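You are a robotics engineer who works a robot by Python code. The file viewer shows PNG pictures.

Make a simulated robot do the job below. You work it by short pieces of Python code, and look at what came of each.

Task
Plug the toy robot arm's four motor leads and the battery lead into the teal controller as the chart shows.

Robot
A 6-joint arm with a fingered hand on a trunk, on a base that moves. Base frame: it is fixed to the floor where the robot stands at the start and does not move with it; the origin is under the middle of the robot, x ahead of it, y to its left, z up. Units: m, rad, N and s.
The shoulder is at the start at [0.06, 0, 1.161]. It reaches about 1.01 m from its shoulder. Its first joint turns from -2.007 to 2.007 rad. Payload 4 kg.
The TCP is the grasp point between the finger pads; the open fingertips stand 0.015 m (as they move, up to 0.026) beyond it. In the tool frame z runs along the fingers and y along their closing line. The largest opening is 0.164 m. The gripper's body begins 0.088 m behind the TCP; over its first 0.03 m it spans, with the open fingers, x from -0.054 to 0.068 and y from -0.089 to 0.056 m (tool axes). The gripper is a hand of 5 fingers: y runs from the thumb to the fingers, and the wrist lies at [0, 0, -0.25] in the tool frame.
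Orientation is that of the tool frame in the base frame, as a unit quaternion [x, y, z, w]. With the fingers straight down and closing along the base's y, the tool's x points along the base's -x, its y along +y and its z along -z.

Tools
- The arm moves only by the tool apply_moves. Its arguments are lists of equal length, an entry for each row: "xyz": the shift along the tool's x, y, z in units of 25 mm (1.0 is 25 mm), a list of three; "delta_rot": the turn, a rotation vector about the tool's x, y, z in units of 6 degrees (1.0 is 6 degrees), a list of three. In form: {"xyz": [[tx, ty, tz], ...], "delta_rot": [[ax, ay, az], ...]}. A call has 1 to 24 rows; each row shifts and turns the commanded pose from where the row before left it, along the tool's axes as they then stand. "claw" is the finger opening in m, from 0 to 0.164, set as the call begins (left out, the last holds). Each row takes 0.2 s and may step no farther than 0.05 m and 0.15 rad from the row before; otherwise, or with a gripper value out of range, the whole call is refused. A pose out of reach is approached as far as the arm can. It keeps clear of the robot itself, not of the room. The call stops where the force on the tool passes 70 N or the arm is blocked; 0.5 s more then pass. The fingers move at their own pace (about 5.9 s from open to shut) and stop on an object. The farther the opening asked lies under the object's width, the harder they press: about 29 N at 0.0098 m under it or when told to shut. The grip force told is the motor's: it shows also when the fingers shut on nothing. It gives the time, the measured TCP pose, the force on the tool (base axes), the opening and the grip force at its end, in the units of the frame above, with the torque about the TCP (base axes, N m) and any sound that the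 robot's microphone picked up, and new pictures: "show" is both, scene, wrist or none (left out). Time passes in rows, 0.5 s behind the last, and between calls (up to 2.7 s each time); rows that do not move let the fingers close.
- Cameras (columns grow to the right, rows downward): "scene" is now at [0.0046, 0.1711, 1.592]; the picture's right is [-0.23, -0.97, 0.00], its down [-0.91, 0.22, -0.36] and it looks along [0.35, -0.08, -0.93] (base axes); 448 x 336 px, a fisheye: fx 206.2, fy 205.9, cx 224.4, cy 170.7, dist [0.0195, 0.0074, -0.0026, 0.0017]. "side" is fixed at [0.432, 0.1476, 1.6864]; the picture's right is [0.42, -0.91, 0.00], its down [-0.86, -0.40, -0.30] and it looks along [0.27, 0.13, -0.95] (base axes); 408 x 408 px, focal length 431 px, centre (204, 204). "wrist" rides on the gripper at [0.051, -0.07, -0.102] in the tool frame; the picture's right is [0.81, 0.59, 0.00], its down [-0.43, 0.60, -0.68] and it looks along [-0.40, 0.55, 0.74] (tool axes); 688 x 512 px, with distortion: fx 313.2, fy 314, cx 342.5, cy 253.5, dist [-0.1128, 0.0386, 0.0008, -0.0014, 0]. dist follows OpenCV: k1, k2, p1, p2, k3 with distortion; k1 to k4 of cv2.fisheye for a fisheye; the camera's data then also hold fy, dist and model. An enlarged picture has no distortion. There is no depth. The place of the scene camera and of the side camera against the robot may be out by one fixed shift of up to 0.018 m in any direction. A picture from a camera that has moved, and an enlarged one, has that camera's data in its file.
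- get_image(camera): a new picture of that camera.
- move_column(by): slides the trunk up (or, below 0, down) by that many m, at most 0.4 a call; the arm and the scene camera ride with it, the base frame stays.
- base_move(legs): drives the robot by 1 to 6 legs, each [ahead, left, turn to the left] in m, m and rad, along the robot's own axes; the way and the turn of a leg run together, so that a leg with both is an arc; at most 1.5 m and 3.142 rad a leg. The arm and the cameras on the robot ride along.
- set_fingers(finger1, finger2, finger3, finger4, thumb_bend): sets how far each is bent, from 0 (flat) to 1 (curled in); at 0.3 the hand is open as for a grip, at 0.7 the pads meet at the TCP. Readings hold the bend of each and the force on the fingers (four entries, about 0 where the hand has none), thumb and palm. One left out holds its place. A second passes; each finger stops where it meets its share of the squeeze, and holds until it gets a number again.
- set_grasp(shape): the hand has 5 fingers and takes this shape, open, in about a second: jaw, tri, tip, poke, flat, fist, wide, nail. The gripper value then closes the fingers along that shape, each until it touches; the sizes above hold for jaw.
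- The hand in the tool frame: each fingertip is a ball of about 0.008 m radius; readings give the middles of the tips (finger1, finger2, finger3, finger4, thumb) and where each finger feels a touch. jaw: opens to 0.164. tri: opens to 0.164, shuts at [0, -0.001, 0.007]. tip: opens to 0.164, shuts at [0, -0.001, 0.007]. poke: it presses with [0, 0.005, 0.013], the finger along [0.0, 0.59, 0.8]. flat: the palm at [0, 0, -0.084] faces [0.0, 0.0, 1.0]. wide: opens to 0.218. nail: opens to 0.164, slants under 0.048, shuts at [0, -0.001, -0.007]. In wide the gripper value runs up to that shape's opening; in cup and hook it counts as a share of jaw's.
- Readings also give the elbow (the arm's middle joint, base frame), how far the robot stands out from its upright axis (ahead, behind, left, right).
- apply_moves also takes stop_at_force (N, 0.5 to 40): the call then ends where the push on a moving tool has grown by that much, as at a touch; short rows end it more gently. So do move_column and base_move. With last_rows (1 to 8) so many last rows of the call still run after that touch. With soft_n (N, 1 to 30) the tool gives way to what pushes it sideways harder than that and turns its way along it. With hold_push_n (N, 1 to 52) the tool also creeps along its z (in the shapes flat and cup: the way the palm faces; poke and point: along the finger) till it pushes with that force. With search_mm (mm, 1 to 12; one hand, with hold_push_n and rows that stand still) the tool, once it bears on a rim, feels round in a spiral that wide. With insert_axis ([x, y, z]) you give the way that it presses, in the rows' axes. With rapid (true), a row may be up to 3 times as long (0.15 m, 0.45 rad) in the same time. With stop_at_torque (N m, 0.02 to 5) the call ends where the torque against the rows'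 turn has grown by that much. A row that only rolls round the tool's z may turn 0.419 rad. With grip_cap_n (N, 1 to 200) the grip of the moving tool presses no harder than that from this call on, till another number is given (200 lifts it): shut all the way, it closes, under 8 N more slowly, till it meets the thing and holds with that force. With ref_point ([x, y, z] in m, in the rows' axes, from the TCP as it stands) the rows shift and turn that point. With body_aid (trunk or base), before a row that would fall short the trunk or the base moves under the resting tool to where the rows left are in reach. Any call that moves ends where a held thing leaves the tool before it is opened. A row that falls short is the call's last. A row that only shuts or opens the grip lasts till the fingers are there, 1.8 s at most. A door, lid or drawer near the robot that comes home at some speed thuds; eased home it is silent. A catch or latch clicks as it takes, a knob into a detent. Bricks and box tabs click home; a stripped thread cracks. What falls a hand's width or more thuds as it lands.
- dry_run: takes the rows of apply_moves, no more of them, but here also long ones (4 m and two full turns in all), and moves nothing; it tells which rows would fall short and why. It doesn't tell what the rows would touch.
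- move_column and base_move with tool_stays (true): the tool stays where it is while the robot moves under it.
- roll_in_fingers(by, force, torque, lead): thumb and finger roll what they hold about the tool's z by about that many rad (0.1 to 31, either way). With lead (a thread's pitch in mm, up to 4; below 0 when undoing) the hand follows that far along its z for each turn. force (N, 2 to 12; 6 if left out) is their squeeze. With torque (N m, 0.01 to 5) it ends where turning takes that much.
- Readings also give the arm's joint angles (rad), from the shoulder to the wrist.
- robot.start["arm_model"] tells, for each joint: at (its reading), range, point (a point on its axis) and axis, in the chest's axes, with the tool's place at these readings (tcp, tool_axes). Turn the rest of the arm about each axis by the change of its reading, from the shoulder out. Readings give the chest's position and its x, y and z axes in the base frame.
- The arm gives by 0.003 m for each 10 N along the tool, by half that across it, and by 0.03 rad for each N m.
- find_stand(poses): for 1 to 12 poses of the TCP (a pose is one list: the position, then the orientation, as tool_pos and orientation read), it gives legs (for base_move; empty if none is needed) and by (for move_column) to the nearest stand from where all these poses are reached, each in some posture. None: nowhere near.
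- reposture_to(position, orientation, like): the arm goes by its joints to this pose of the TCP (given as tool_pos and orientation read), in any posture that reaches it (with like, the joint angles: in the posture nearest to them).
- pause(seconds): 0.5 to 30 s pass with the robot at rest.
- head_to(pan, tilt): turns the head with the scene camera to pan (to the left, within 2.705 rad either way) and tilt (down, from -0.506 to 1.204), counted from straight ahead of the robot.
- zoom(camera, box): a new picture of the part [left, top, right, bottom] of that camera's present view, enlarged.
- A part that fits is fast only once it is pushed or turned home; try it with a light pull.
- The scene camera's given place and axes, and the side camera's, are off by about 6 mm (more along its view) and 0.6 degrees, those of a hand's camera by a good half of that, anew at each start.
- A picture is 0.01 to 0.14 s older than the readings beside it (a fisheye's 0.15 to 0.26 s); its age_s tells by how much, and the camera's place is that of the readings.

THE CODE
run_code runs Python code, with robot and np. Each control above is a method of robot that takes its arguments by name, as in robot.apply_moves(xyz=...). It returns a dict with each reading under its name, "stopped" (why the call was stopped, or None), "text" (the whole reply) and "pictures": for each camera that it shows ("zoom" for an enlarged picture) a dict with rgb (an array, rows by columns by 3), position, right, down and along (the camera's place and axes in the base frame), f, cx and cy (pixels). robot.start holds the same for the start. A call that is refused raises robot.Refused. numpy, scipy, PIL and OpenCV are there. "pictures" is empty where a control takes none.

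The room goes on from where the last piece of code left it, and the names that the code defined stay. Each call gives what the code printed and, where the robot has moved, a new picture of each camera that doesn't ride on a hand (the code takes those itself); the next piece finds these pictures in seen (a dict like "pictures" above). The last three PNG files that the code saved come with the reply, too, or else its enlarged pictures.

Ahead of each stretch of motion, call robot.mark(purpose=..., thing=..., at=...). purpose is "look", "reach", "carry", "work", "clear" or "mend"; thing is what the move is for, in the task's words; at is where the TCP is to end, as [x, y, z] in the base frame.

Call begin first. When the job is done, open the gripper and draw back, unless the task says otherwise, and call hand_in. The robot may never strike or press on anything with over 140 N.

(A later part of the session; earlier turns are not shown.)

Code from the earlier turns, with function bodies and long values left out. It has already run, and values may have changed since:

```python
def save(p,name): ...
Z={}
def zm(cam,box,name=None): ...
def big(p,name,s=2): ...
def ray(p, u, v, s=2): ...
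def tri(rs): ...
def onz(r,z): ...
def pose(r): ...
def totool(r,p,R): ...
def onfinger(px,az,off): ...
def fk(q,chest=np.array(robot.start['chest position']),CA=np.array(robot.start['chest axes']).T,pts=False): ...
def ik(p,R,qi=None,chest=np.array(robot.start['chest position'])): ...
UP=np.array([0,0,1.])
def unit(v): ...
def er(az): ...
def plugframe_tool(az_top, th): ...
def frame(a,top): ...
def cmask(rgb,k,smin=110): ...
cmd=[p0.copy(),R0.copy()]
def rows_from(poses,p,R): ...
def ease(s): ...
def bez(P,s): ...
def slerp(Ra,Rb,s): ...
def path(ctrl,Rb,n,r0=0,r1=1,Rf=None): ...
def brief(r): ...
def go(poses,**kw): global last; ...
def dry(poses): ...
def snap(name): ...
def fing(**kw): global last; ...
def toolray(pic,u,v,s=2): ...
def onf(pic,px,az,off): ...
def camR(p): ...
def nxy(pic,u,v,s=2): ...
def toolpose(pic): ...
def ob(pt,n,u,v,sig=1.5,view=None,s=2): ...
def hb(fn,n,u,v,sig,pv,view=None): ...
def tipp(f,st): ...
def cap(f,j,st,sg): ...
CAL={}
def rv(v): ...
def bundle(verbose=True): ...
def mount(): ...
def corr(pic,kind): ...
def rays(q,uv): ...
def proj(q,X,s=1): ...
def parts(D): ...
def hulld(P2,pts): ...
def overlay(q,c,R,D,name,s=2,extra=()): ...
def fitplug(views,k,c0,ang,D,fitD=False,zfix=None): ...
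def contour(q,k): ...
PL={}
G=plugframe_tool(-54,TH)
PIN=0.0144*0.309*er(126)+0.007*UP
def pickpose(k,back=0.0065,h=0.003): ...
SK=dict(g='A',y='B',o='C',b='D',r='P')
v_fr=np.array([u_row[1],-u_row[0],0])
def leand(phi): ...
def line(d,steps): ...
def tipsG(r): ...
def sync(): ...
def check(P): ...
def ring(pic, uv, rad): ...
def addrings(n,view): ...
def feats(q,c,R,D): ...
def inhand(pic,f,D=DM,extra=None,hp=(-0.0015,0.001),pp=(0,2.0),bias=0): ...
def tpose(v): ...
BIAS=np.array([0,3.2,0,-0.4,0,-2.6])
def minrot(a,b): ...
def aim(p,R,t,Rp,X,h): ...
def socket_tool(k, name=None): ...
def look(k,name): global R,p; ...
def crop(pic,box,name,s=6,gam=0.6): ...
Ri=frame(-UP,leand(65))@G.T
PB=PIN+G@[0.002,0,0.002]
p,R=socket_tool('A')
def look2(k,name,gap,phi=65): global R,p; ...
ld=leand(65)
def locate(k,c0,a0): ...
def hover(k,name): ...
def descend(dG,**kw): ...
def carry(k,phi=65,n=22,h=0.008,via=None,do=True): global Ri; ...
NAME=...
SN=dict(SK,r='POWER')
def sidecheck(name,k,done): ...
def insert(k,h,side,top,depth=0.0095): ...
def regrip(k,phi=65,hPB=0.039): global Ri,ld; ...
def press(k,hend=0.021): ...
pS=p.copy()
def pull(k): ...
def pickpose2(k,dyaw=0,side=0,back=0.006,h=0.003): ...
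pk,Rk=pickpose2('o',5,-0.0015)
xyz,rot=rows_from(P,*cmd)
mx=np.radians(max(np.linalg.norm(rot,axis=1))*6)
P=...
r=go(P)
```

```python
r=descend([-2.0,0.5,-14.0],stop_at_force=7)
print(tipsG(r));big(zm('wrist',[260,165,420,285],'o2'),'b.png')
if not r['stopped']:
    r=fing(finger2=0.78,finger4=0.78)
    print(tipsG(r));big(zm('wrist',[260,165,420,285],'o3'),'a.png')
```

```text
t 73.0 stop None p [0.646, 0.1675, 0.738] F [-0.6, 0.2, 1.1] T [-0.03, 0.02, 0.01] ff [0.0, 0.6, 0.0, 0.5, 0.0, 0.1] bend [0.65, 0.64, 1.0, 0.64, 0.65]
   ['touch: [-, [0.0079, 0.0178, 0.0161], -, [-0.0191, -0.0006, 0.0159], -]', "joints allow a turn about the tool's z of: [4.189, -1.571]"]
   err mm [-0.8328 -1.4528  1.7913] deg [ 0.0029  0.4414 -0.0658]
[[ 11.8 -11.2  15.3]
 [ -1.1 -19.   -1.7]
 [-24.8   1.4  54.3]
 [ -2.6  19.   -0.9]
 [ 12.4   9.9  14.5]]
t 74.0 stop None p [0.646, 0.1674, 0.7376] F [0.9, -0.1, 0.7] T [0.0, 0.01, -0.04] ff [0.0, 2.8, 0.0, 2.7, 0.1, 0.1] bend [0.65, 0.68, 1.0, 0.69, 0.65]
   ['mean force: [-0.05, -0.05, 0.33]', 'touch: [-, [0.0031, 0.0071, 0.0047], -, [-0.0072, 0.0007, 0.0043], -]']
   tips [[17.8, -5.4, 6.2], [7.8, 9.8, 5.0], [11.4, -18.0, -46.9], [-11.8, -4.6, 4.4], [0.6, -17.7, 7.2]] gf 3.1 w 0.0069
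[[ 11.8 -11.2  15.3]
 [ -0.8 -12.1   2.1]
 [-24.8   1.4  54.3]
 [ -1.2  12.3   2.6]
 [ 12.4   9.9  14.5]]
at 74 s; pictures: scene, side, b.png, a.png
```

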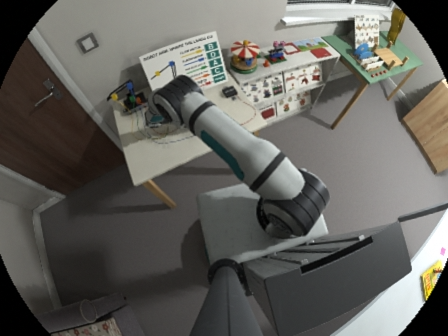

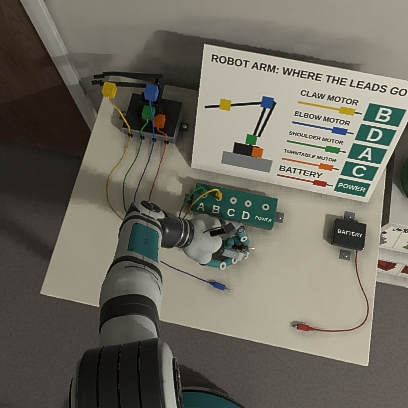

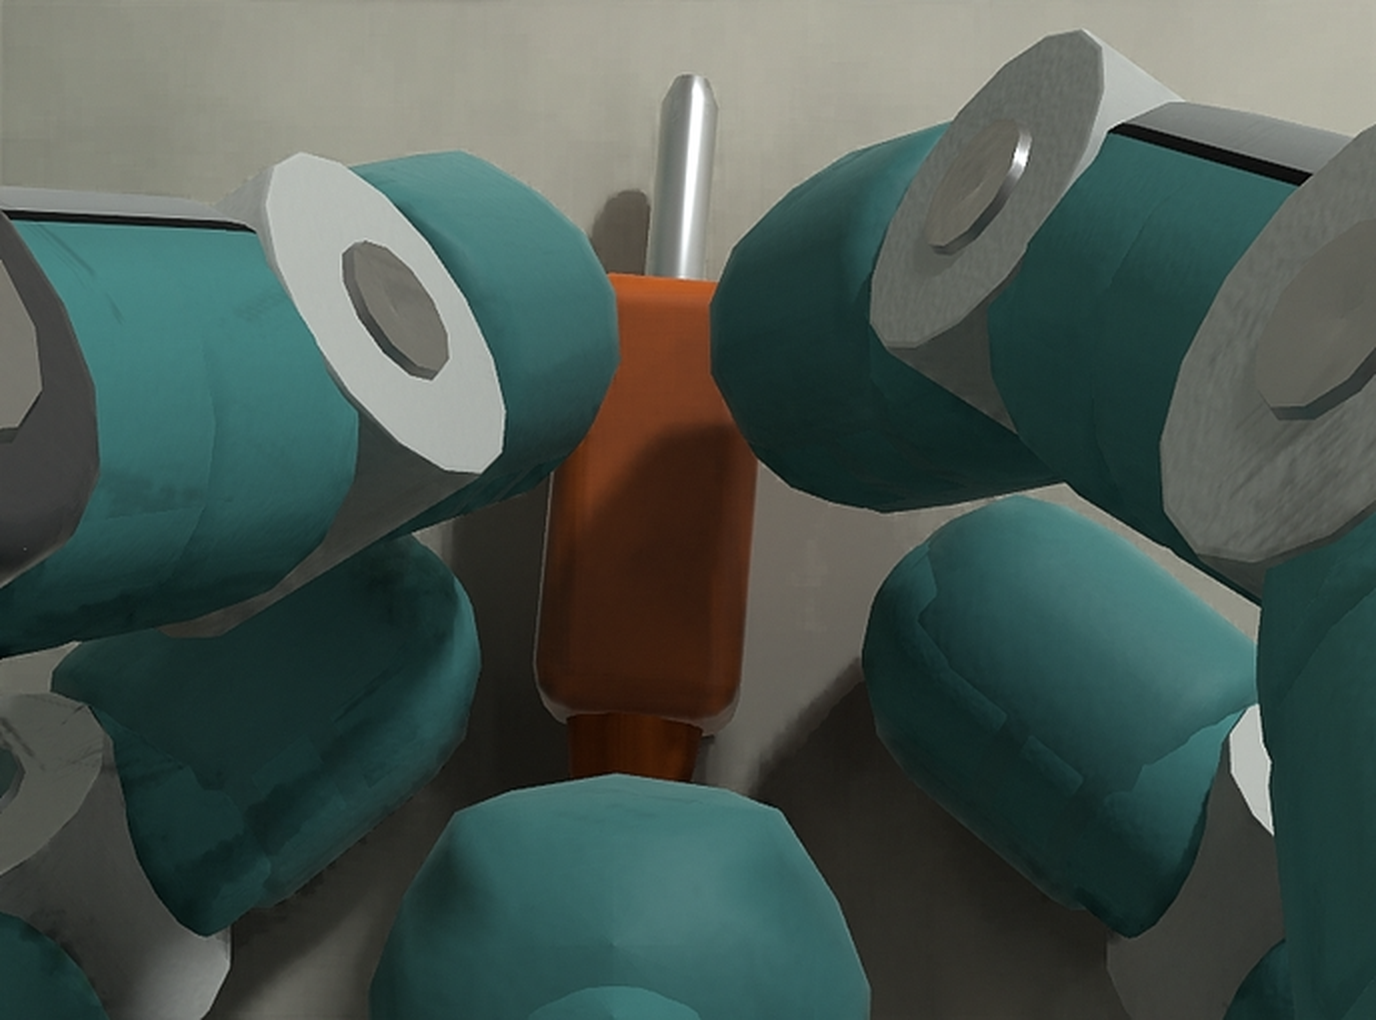

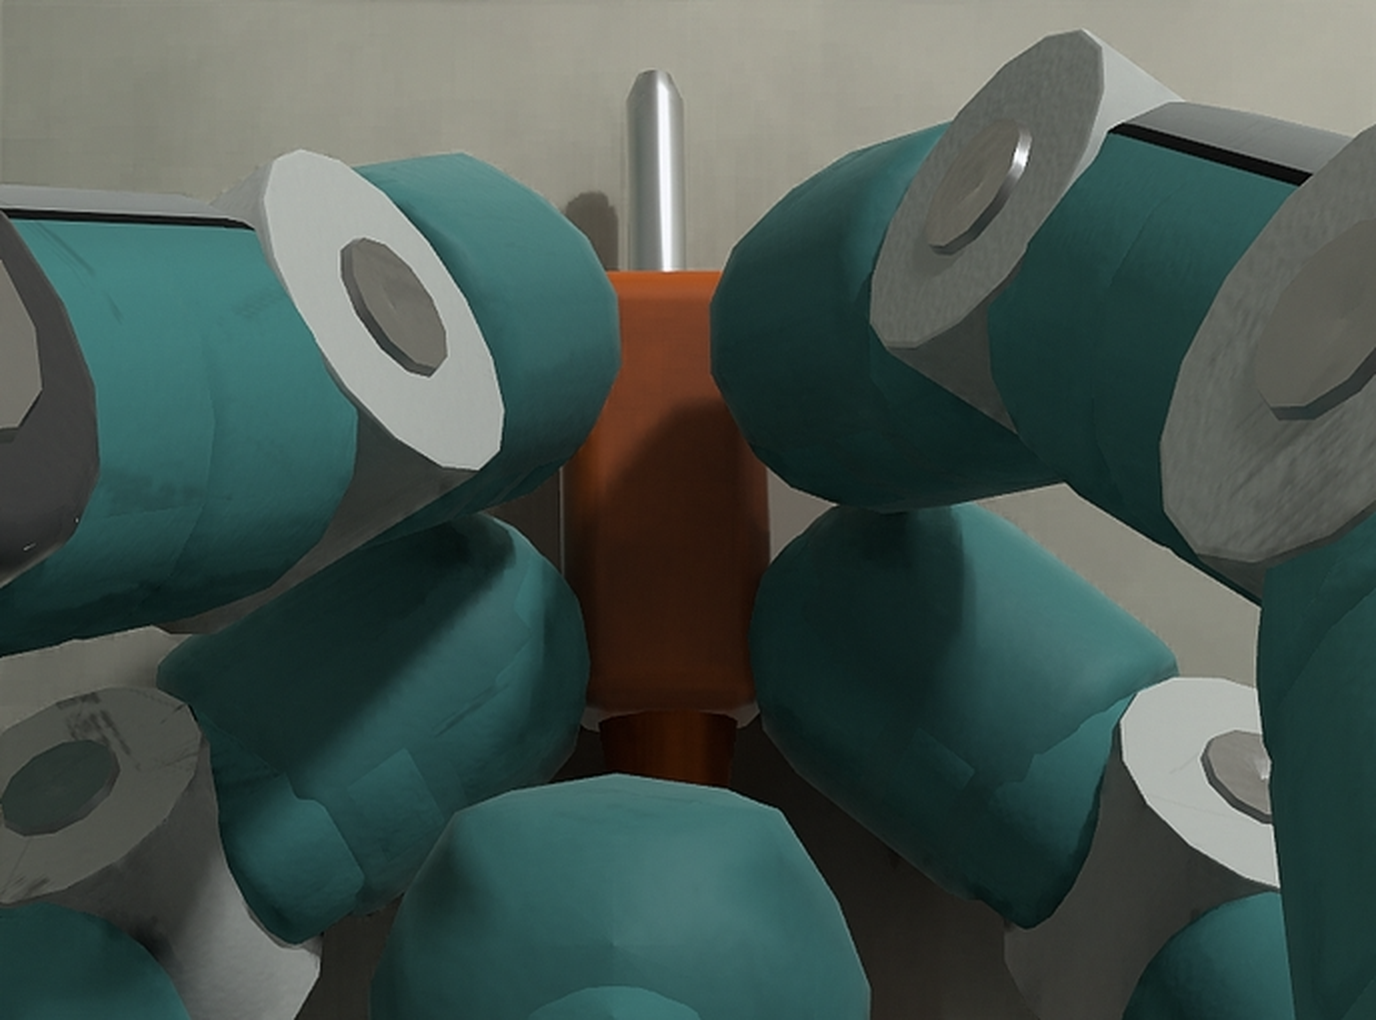

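```python
inhand(Z['o2'],[692,74,679,277,635,718],bias=BIAS,hp=(-0.004,0.005),pp=(0,0.1))
inhand(Z['o3'],[654,70,657,271,667,712],bias=BIAS,hp=(-0.001,0.005),pp=(0,3))
big(zm('wrist',[260,165,420,285],'o3b'),'a.png')
```

```text
centre [ 7.7  0.5 -3.5] pitch,yaw [ 0.  -4.6] tipG [34.6 -1.7 -3.5] res [ 1.7 -1.  -2.5  1.4  0.8 -0.5  0.1  0.2]
centre [ 7.6  0.1 -1.9] pitch,yaw [2.4 1.4] tipG [34.6  0.8 -3. ] res [-0.4 -0.1  0.5  0.2 -0.2 -0.  -0.2  0.8]
at 74 s; pictures: a.png
```

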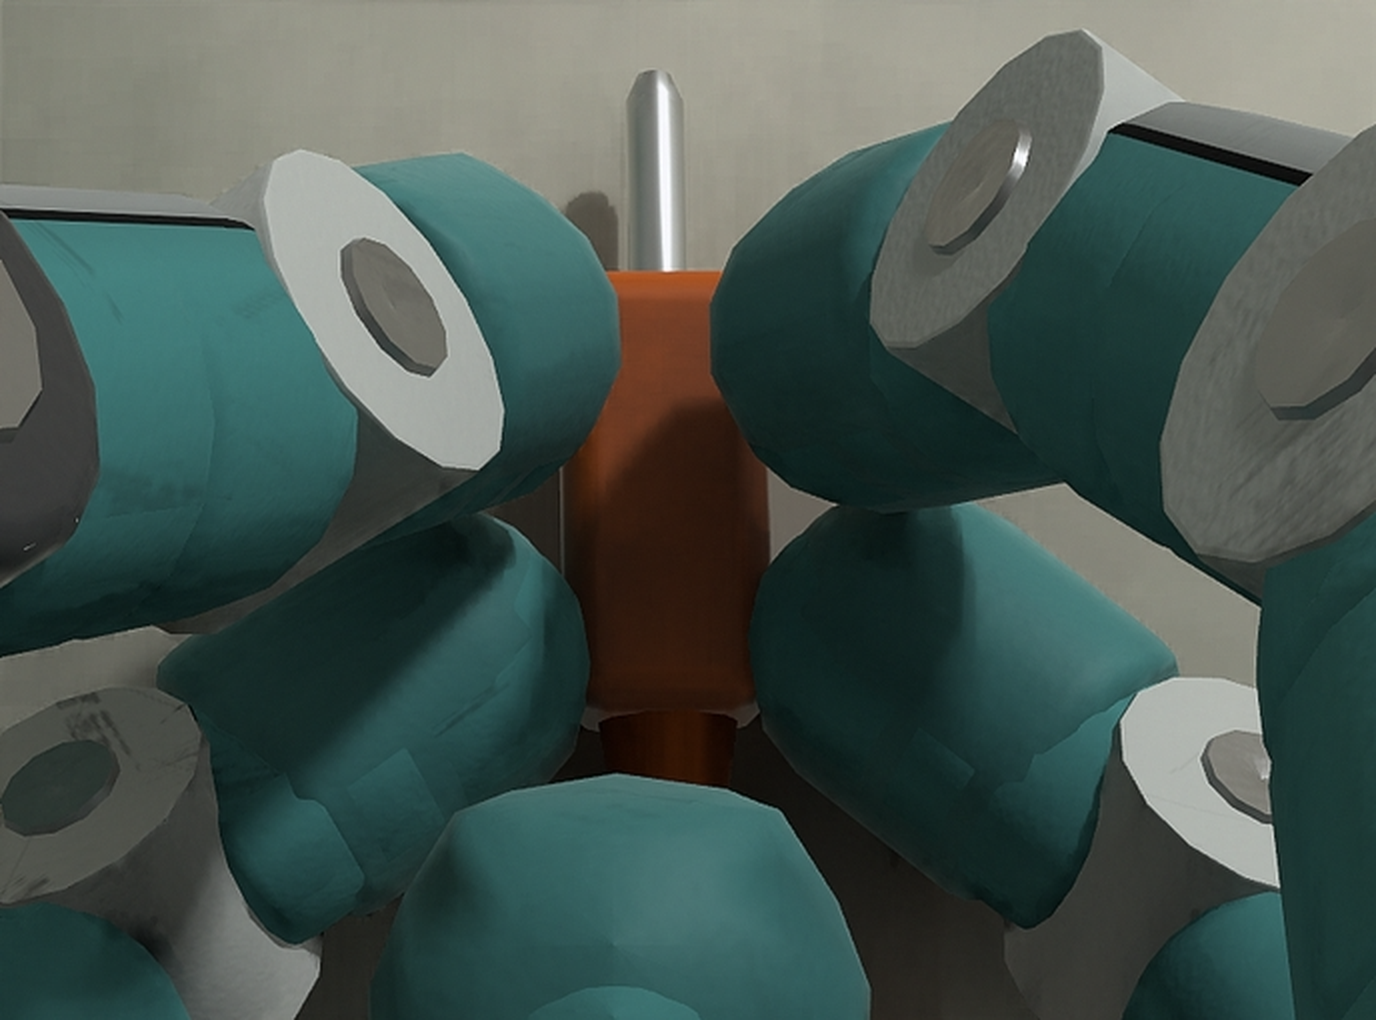

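```python
r=fing(finger2=0.78,finger4=0.78)
print(tipsG(r));big(zm('wrist',[260,165,420,285],'o3'),'a.png')
```

```text
t 74.9 stop None p [0.646, 0.1674, 0.7377] F [-0.1, 0.1, 1.0] T [-0.01, -0.01, 0.01] ff [0.0, 7.2, 0.0, 7.3, 0.0, 0.0] bend [0.65, 0.7, 1.0, 0.69, 0.65]
   ['mean force: [-0.03, 0.03, 0.15]', 'touch: [-, [0.0038, 0.0056, 0.0038], -, [-0.0051, -0.002, 0.0044], -]']
   tips [[17.8, -5.4, 6.2], [7.5, 7.5, 3.7], [11.4, -18.0, -46.9], [-9.7, -5.2, 4.1], [0.6, -17.7, 7.2]] gf 7.4 w 0.0069
[[ 11.8 -11.2  15.3]
 [ -0.7 -10.5   4.3]
 [-24.8   1.4  54.3]
 [ -0.3  10.9   4.1]
 [ 12.4   9.9  14.5]]
at 75 s; pictures: scene, side, a.png
```

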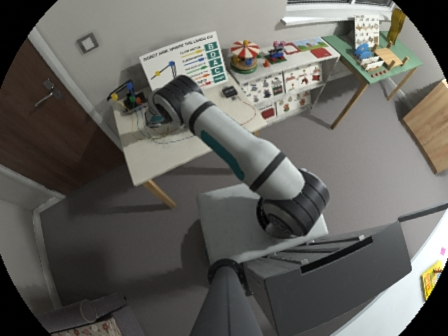

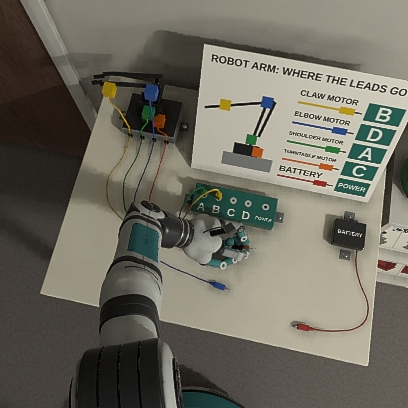

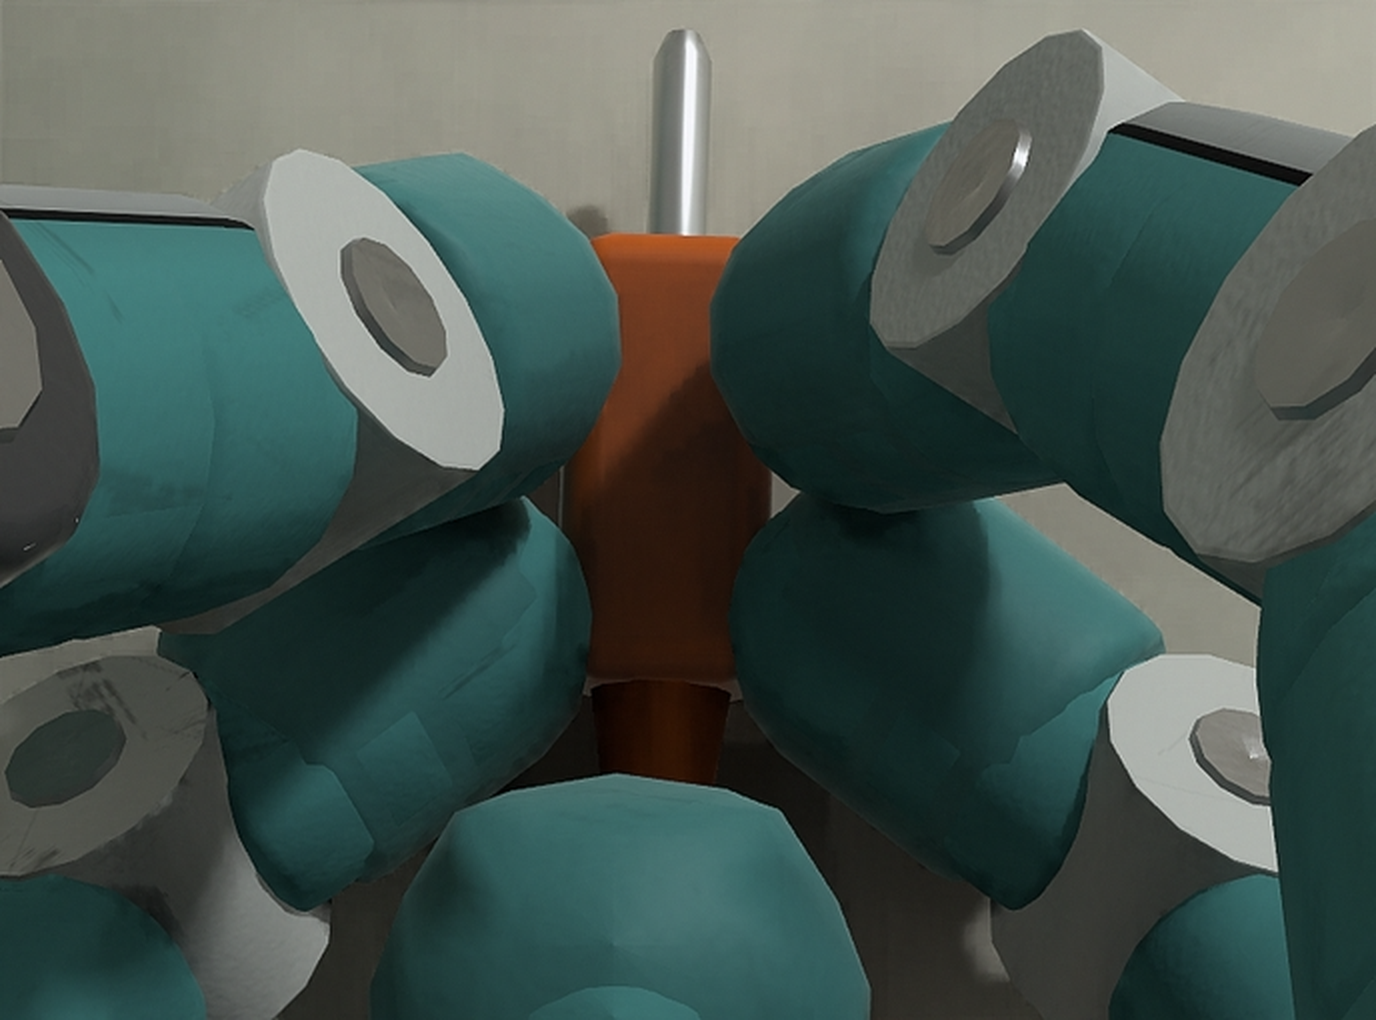

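```python
t,Rp=inhand(Z['o3'],[683,30,679,235,661,682],bias=BIAS,hp=(-0.001,0.002),pp=(0,2))
def carry2(k,ctrl,phi=65,n=22,h=0.008,r0=0.06,r1=0.95):
    global Ri
    sync();X=CAL['X'+SK[k]]
    Ri=frame(-UP,leand(phi))@G.T
    tg,R2=aim(None,Ri,t,Rp,X,h)
    for n in range(n,25):
        P=path(ctrl(cmd[0],tg)+[tg],R2,n,r0,r1)
        xyz,rot=rows_from(P,*cmd)
        if np.radians(max(np.linalg.norm(rot,axis=1))*6)<0.145: break
    return P
P=carry2('o',lambda a,b:[a+[-0.005,0,0.09],b+[-0.025,-0.02,0.06]],n=19)
check(P[::3]);print([round((a+b@t)[2],3) for a,b in P])
robot.mark(purpose='carry',thing=NAME['o']+' to socket C',at=P[-1][0].tolist())
r=go(P)
look('C','o4')
big(zm('wrist',[260,165,420,285],'o4_p'),'c.png')
zm('side',[196,166,264,234],'o4_side');sidecheck('o4_side','o','B')
```

```text
centre [ 9.2 -0.3 -0.3] pitch,yaw [ 1.2 -1.6] tipG [36.2 -1.1 -0.8] res [ 1.  -0.2 -1.5  0.3  0.5 -0.2  0.4  0.6]
[0.646 0.168 0.739] [-0.59  1.33  1.18 -0.98  1.12 -1.32] 0.0 chart 0.111 low 0.715
[0.647 0.169 0.766] [-0.57  1.23  1.28 -0.92  1.05 -1.34] 0.0 chart 0.125 low 0.747
[0.659 0.175 0.802] [-0.46  1.04  1.4  -0.65  0.83 -1.48] 0.0 chart 0.137 low 0.804
[0.684 0.186 0.825] [-0.32  0.95  1.41 -0.11  0.66 -1.87] 0.0 chart 0.131 low 0.845
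[0.711 0.199 0.824] [-0.18  1.01  1.36  0.54  0.65 -2.35] 0.0 chart 0.108 low 0.832
[0.729 0.21  0.807] [-0.1   1.12  1.28  0.98  0.76 -2.66] 0.0 chart 0.083 low 0.801
[0.735 0.214 0.796] [-0.1   1.17  1.24  1.01  0.77 -2.67] 0.0 chart 0.072 low 0.789
[np.float64(0.731), np.float64(0.737), np.float64(0.745), np.float64(0.753), np.float64(0.762), np.float64(0.771), np.float64(0.778), np.float64(0.784), np.float64(0.789), np.float64(0.791), np.float64(0.791), np.float64(0.789), np.float64(0.785), np.float64(0.78), np.float64(0.774), np.float64(0.768), np.float64(0.763), np.float64(0.759), np.float64(0.758)]
t 79.2 stop None p [0.7352, 0.2136, 0.7971] F [-0.3, -0.1, -0.1] T [0.0, -0.02, -0.03] ff [0.0, 7.2, 0.0, 7.3, 0.0, 0.0] bend [0.65, 0.7, 1.0, 0.69, 0.65]
   ['touch: [-, [0.0041, 0.005, 0.004], -, [-0.0067, -0.0022, 0.0036], -]', "joints allow a turn about the tool's z of: [5.585, -0.175]"]
   err mm [ 0.4542 -0.4183  0.6647] deg [ 0.0939 -0.047  -0.0398]
[[ 11.8 -11.2  15.3]
 [ -0.7 -10.5   4.3]
 [-24.8   1.4  54.3]
 [ -0.3  12.4   3.7]
 [ 12.4   9.9  14.5]]
rings ['C', 'D', 'P'] shift [-0.4   0.07  0.65] res [ 1.7 -1.  -0.1 -1.  -0.9  1.2]
hole-tip [ 7.4104 -0.2945  0.6741] axis [ 0.0007  0.0017 -1.    ] [ 0.2038  0.7123 -0.6122]
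at 79 s; pictures: scene, side, a.png, c.png, b.png
```

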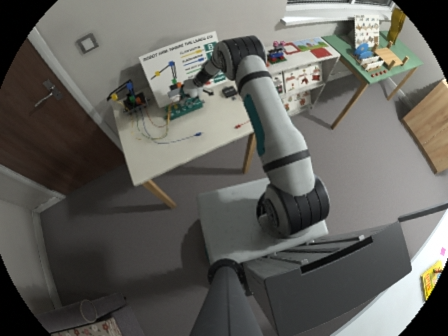

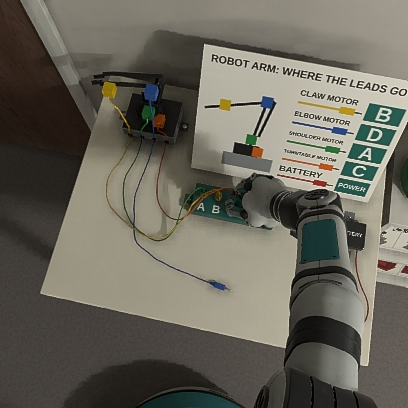

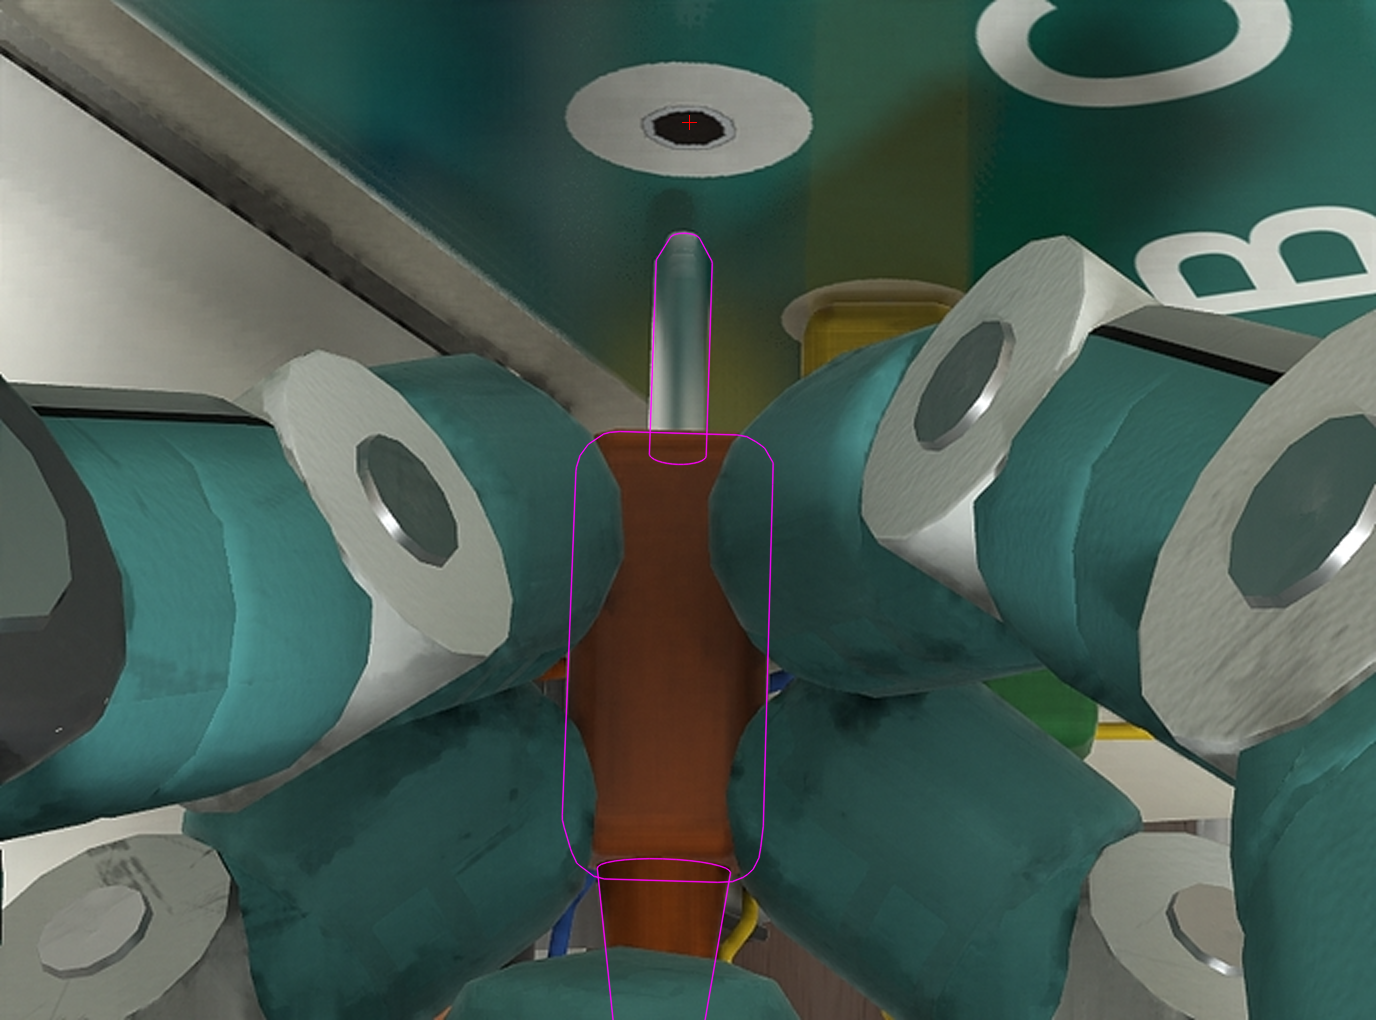

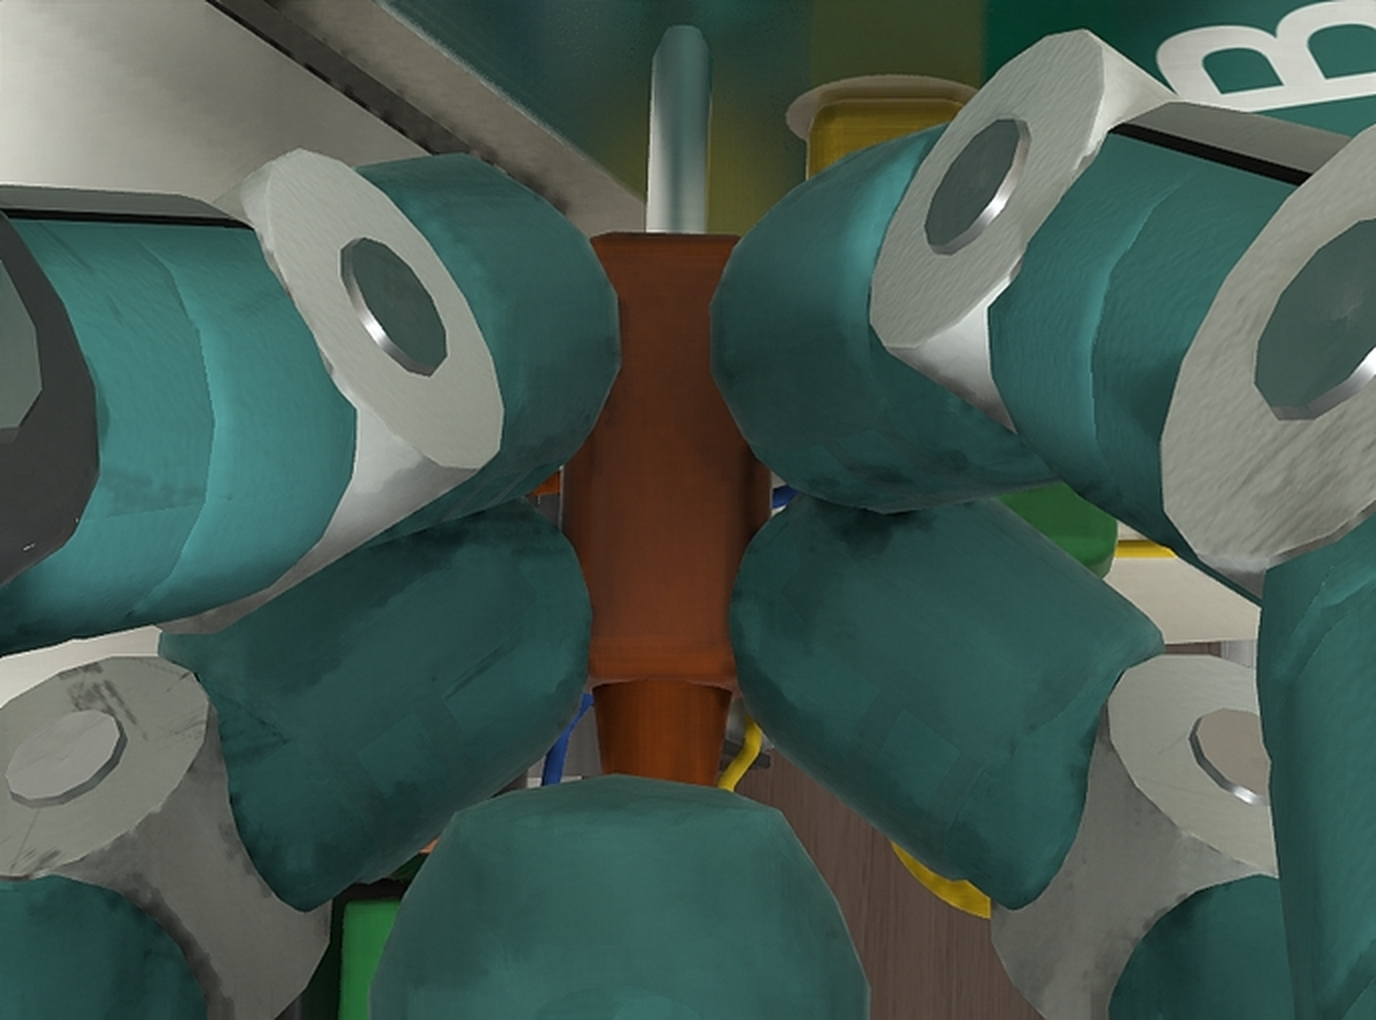

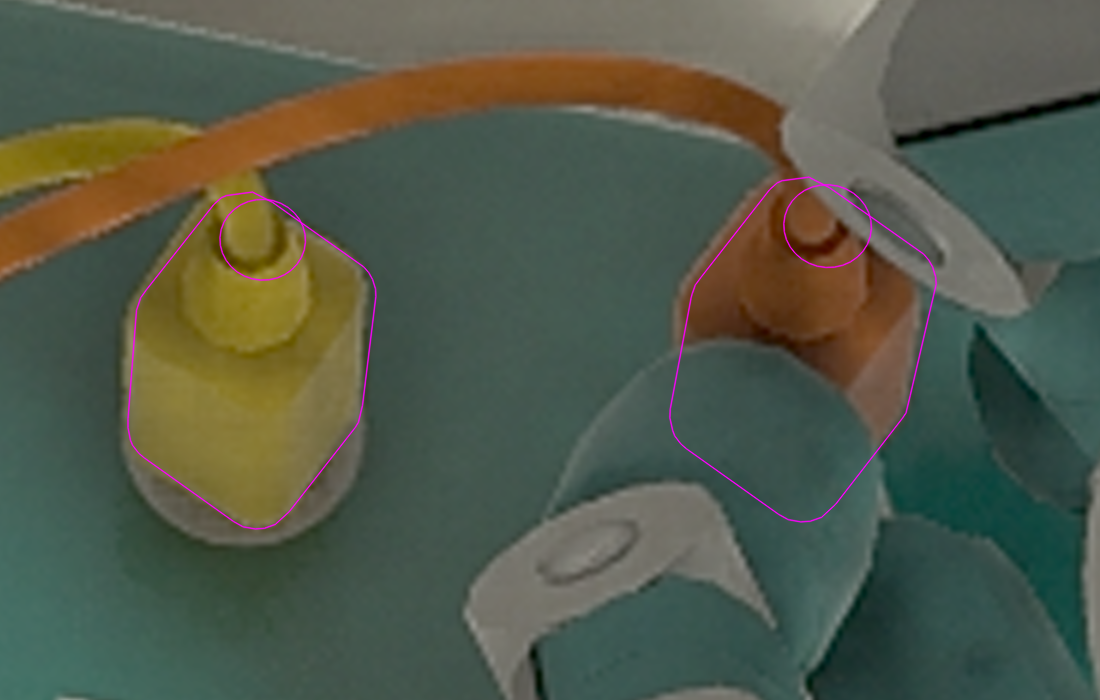

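```python
r=insert('o',0.0073,-0.3,0.5,depth=0.012)
look('C','o5')
```

```text
t 81.4 stop None p [0.7358, 0.2125, 0.7806] F [-0.4, -0.6, 5.0] T [0.04, 0.02, 0.01] ff [0.0, 9.1, 0.0, 8.8, 0.0, 0.1] bend [0.65, 0.7, 1.0, 0.69, 0.65]
   ['touch: [-, [0.0034, 0.0049, 0.0047], -, [-0.0076, -0.001, 0.0045], -]', "joints allow a turn about the tool's z of: [5.585, -0.175]"]
   err mm [ 1.3739 -1.2177  4.077 ] deg [ 0.0019 -0.1473  0.159 ]
[[ 11.8 -11.2  15.3]
 [ -0.7 -10.5   4.3]
 [-24.8   1.4  54.3]
 [ -0.2  12.    2.9]
 [ 12.4   9.9  14.5]]
rings ['P'] shift [ 0.51 -0.12  0.29] res [ 0. -0.]
hole-tip [-9.1466 -0.7017  0.0434] axis [ 0.001   0.0018 -1.    ] [ 1.1861 -0.0875  2.7751]
at 81 s; pictures: scene, side, a.png
```

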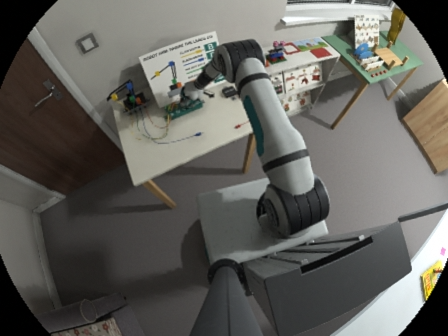

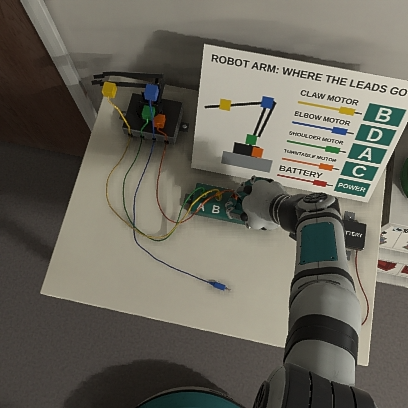

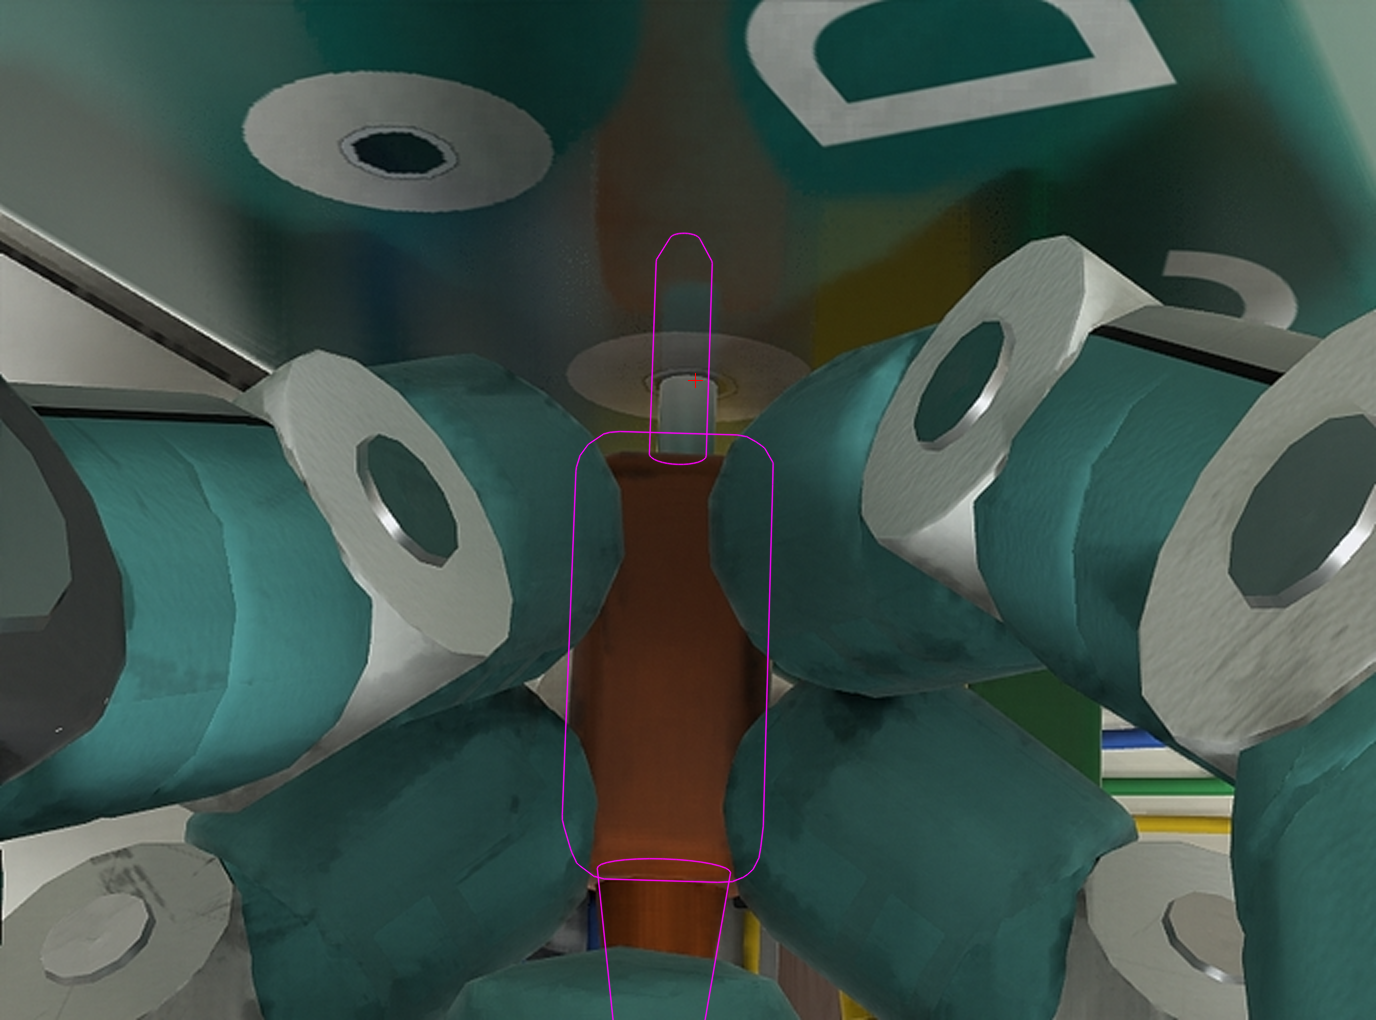

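```python
regrip('o',hPB=0.0395)
look2('C','o6',0.006)
big(zm('side',[196,166,264,234]),'b.png')
```

```text
t 82.5 stop None p [0.7342, 0.2124, 0.7792] F [0.6, 0.3, 0.8] T [0.0, 0.01, 0.02] ff [0.0, 0.0, 0.0, 0.1, 0.0, 0.0] bend [0.65, 0.64, 1.0, 0.64, 0.65]
   ['mean force: [-0.04, -0.36, 1.35]']
   tips [[17.8, -5.4, 6.2], [12.7, 17.2, 5.6], [11.4, -18.0, -46.9], [-20.6, -7.5, 5.7], [0.6, -17.7, 7.2]] gf 0.1 w 0.007
t 83.6 stop None p [0.7356, 0.2178, 0.792] F [-0.3, 0.2, 0.3] T [0.0, 0.02, -0.01] ff [0.0, 0.0, 0.0, 0.0, 0.1, 0.1] bend [0.65, 0.64, 1.0, 0.64, 0.65]
   ["joints allow a turn about the tool's z of: [5.585, -0.349]"]
   err mm [ 0.196   0.8201 -1.5596] deg [-0.0923 -0.3617 -0.1173]
rings ['P'] shift [ 0.79 -0.42  0.14] res [ 0.1 -0. ]
PB rel socket [-37.7461   1.1587  -1.5622]
at 84 s; pictures: scene, side, a.png, b.png
```

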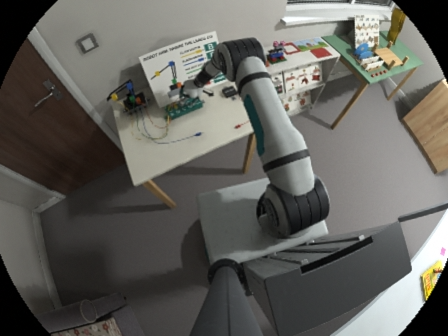

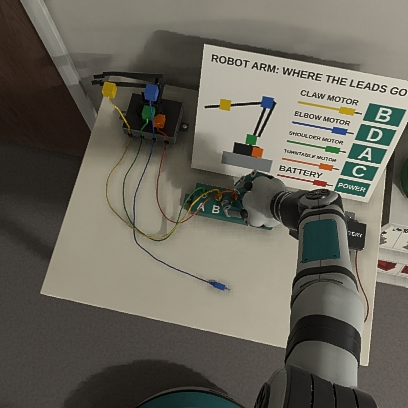

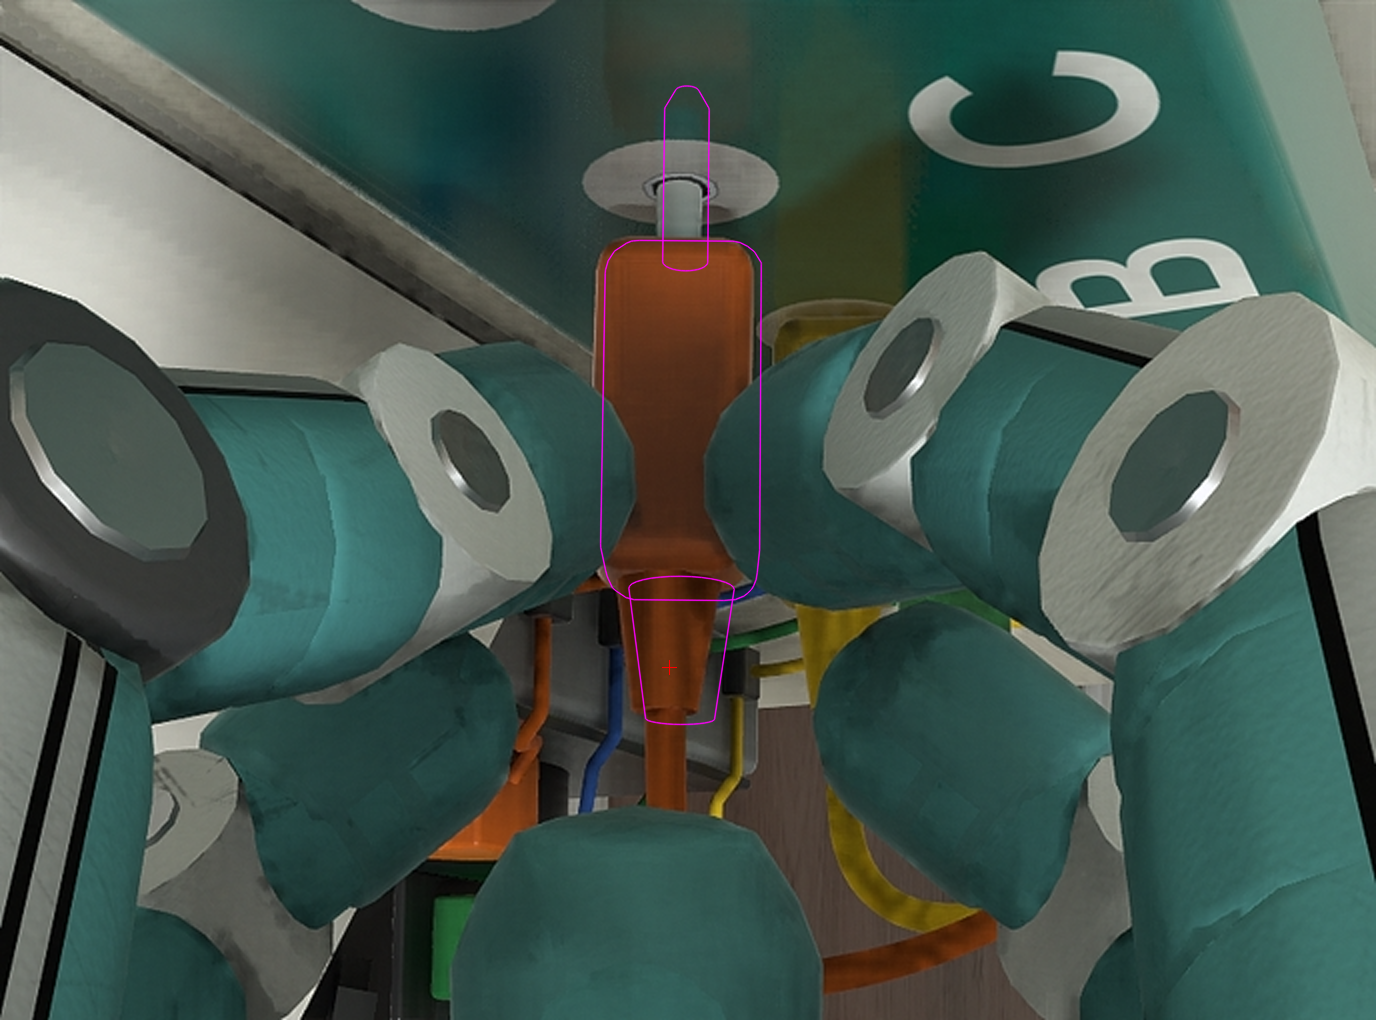

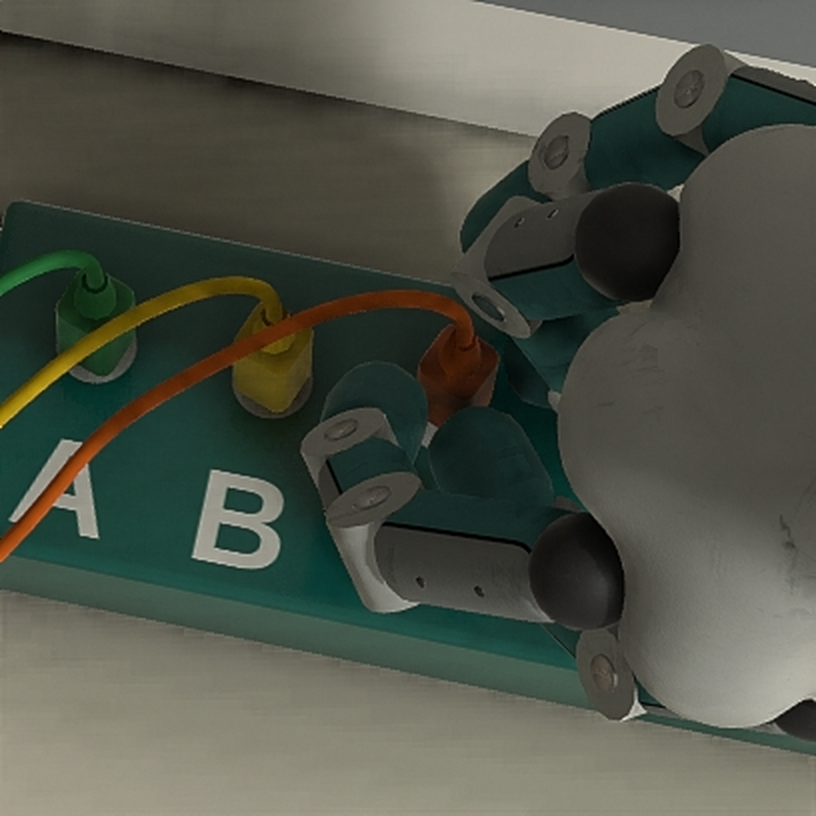

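```python
pS=p.copy()
r=press('o',0.0205);print(tipsG(r))
look2('C','o7',0.0)
if 'snap' in r['text']:
    import shutil;shutil.copy('a.png','b.png')
    r=pull('o');look2('C','o8',0.0)
    big(zm('scene',[125,85,215,150]),'c.png')
```

```text
t 84.9 stop None p [0.7336, 0.216, 0.7943] F [0.1, 0.0, 2.7] T [0.01, 0.0, 0.03] ff [0.2, 6.7, 0.1, 5.9, 1.1, 0.1] bend [0.65, 0.71, 1.0, 0.71, 0.64]
   ['mean force: [-0.06, -0.12, 1.17]', 'touch: [-, [0.0005, 0.0027, 0.005], -, [-0.0027, -0.001, 0.0058], [-0.001, -0.0114, 0.0084]]']
   tips [[17.8, -5.4, 6.2], [5.7, 6.5, 3.2], [11.4, -18.0, -46.9], [-8.2, -4.5, 3.9], [-0.4, -16.3, 5.6]] gf 7.0 w 0.006
t 87.2 stop None p [0.7339, 0.2141, 0.7829] F [-0.8, -0.3, 15.2] T [0.14, 0.02, 0.05] ff [0.1, 13.5, 0.0, 10.6, 0.1, 0.0] bend [0.65, 0.71, 1.0, 0.71, 0.65]
   ['touch: [-, [0.0013, 0.0059, 0.0087], -, [-0.0051, 0.0008, 0.0062], -]', "joints allow a turn about the tool's z of: [5.585, -0.175]", 'heard: snap']
   err mm [-1.0659 -0.9924  8.3381] deg [ 0.6067 -0.0409 -0.0814]
[[ 11.8 -11.2  15.3]
 [ -2.4  -8.1   2.1]
 [-24.8   1.4  54.3]
 [ -1.5   8.8   2.6]
 [ 12.1   9.9  14.8]]
rings ['D', 'P'] shift [-0.47  0.16  0.26] res [ 0.2 -0.4 -0.2  0.3]
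PB rel socket [-28.0147  -0.173    1.3999]
t 88.8 stop None p [0.7346, 0.2173, 0.7932] F [0.8, -1.8, 0.1] T [-0.01, 0.01, -0.01] ff [0.1, 1.9, 0.0, 2.6, 0.1, 0.0] bend [0.65, 0.72, 1.0, 0.73, 0.66]
   ['mean force: [0.0, -1.5, -0.24]', 'touch: [-, [0.004, 0.0001, 0.0085], -, [0.0009, -0.0034, 0.0083], -]', "joints allow a turn about the tool's z of: [5.585, -0.349]"]
   err mm [-1.7328 -0.1235  0.3798] deg [0.0663 0.166  0.0428]
rings ['P'] shift [0.06 0.78 0.83] res [-0.  -0.1]
PB rel socket [-38.2226   0.4506  -1.6927]
at 89 s; pictures: scene, side, b.png, a.png, c.png
```

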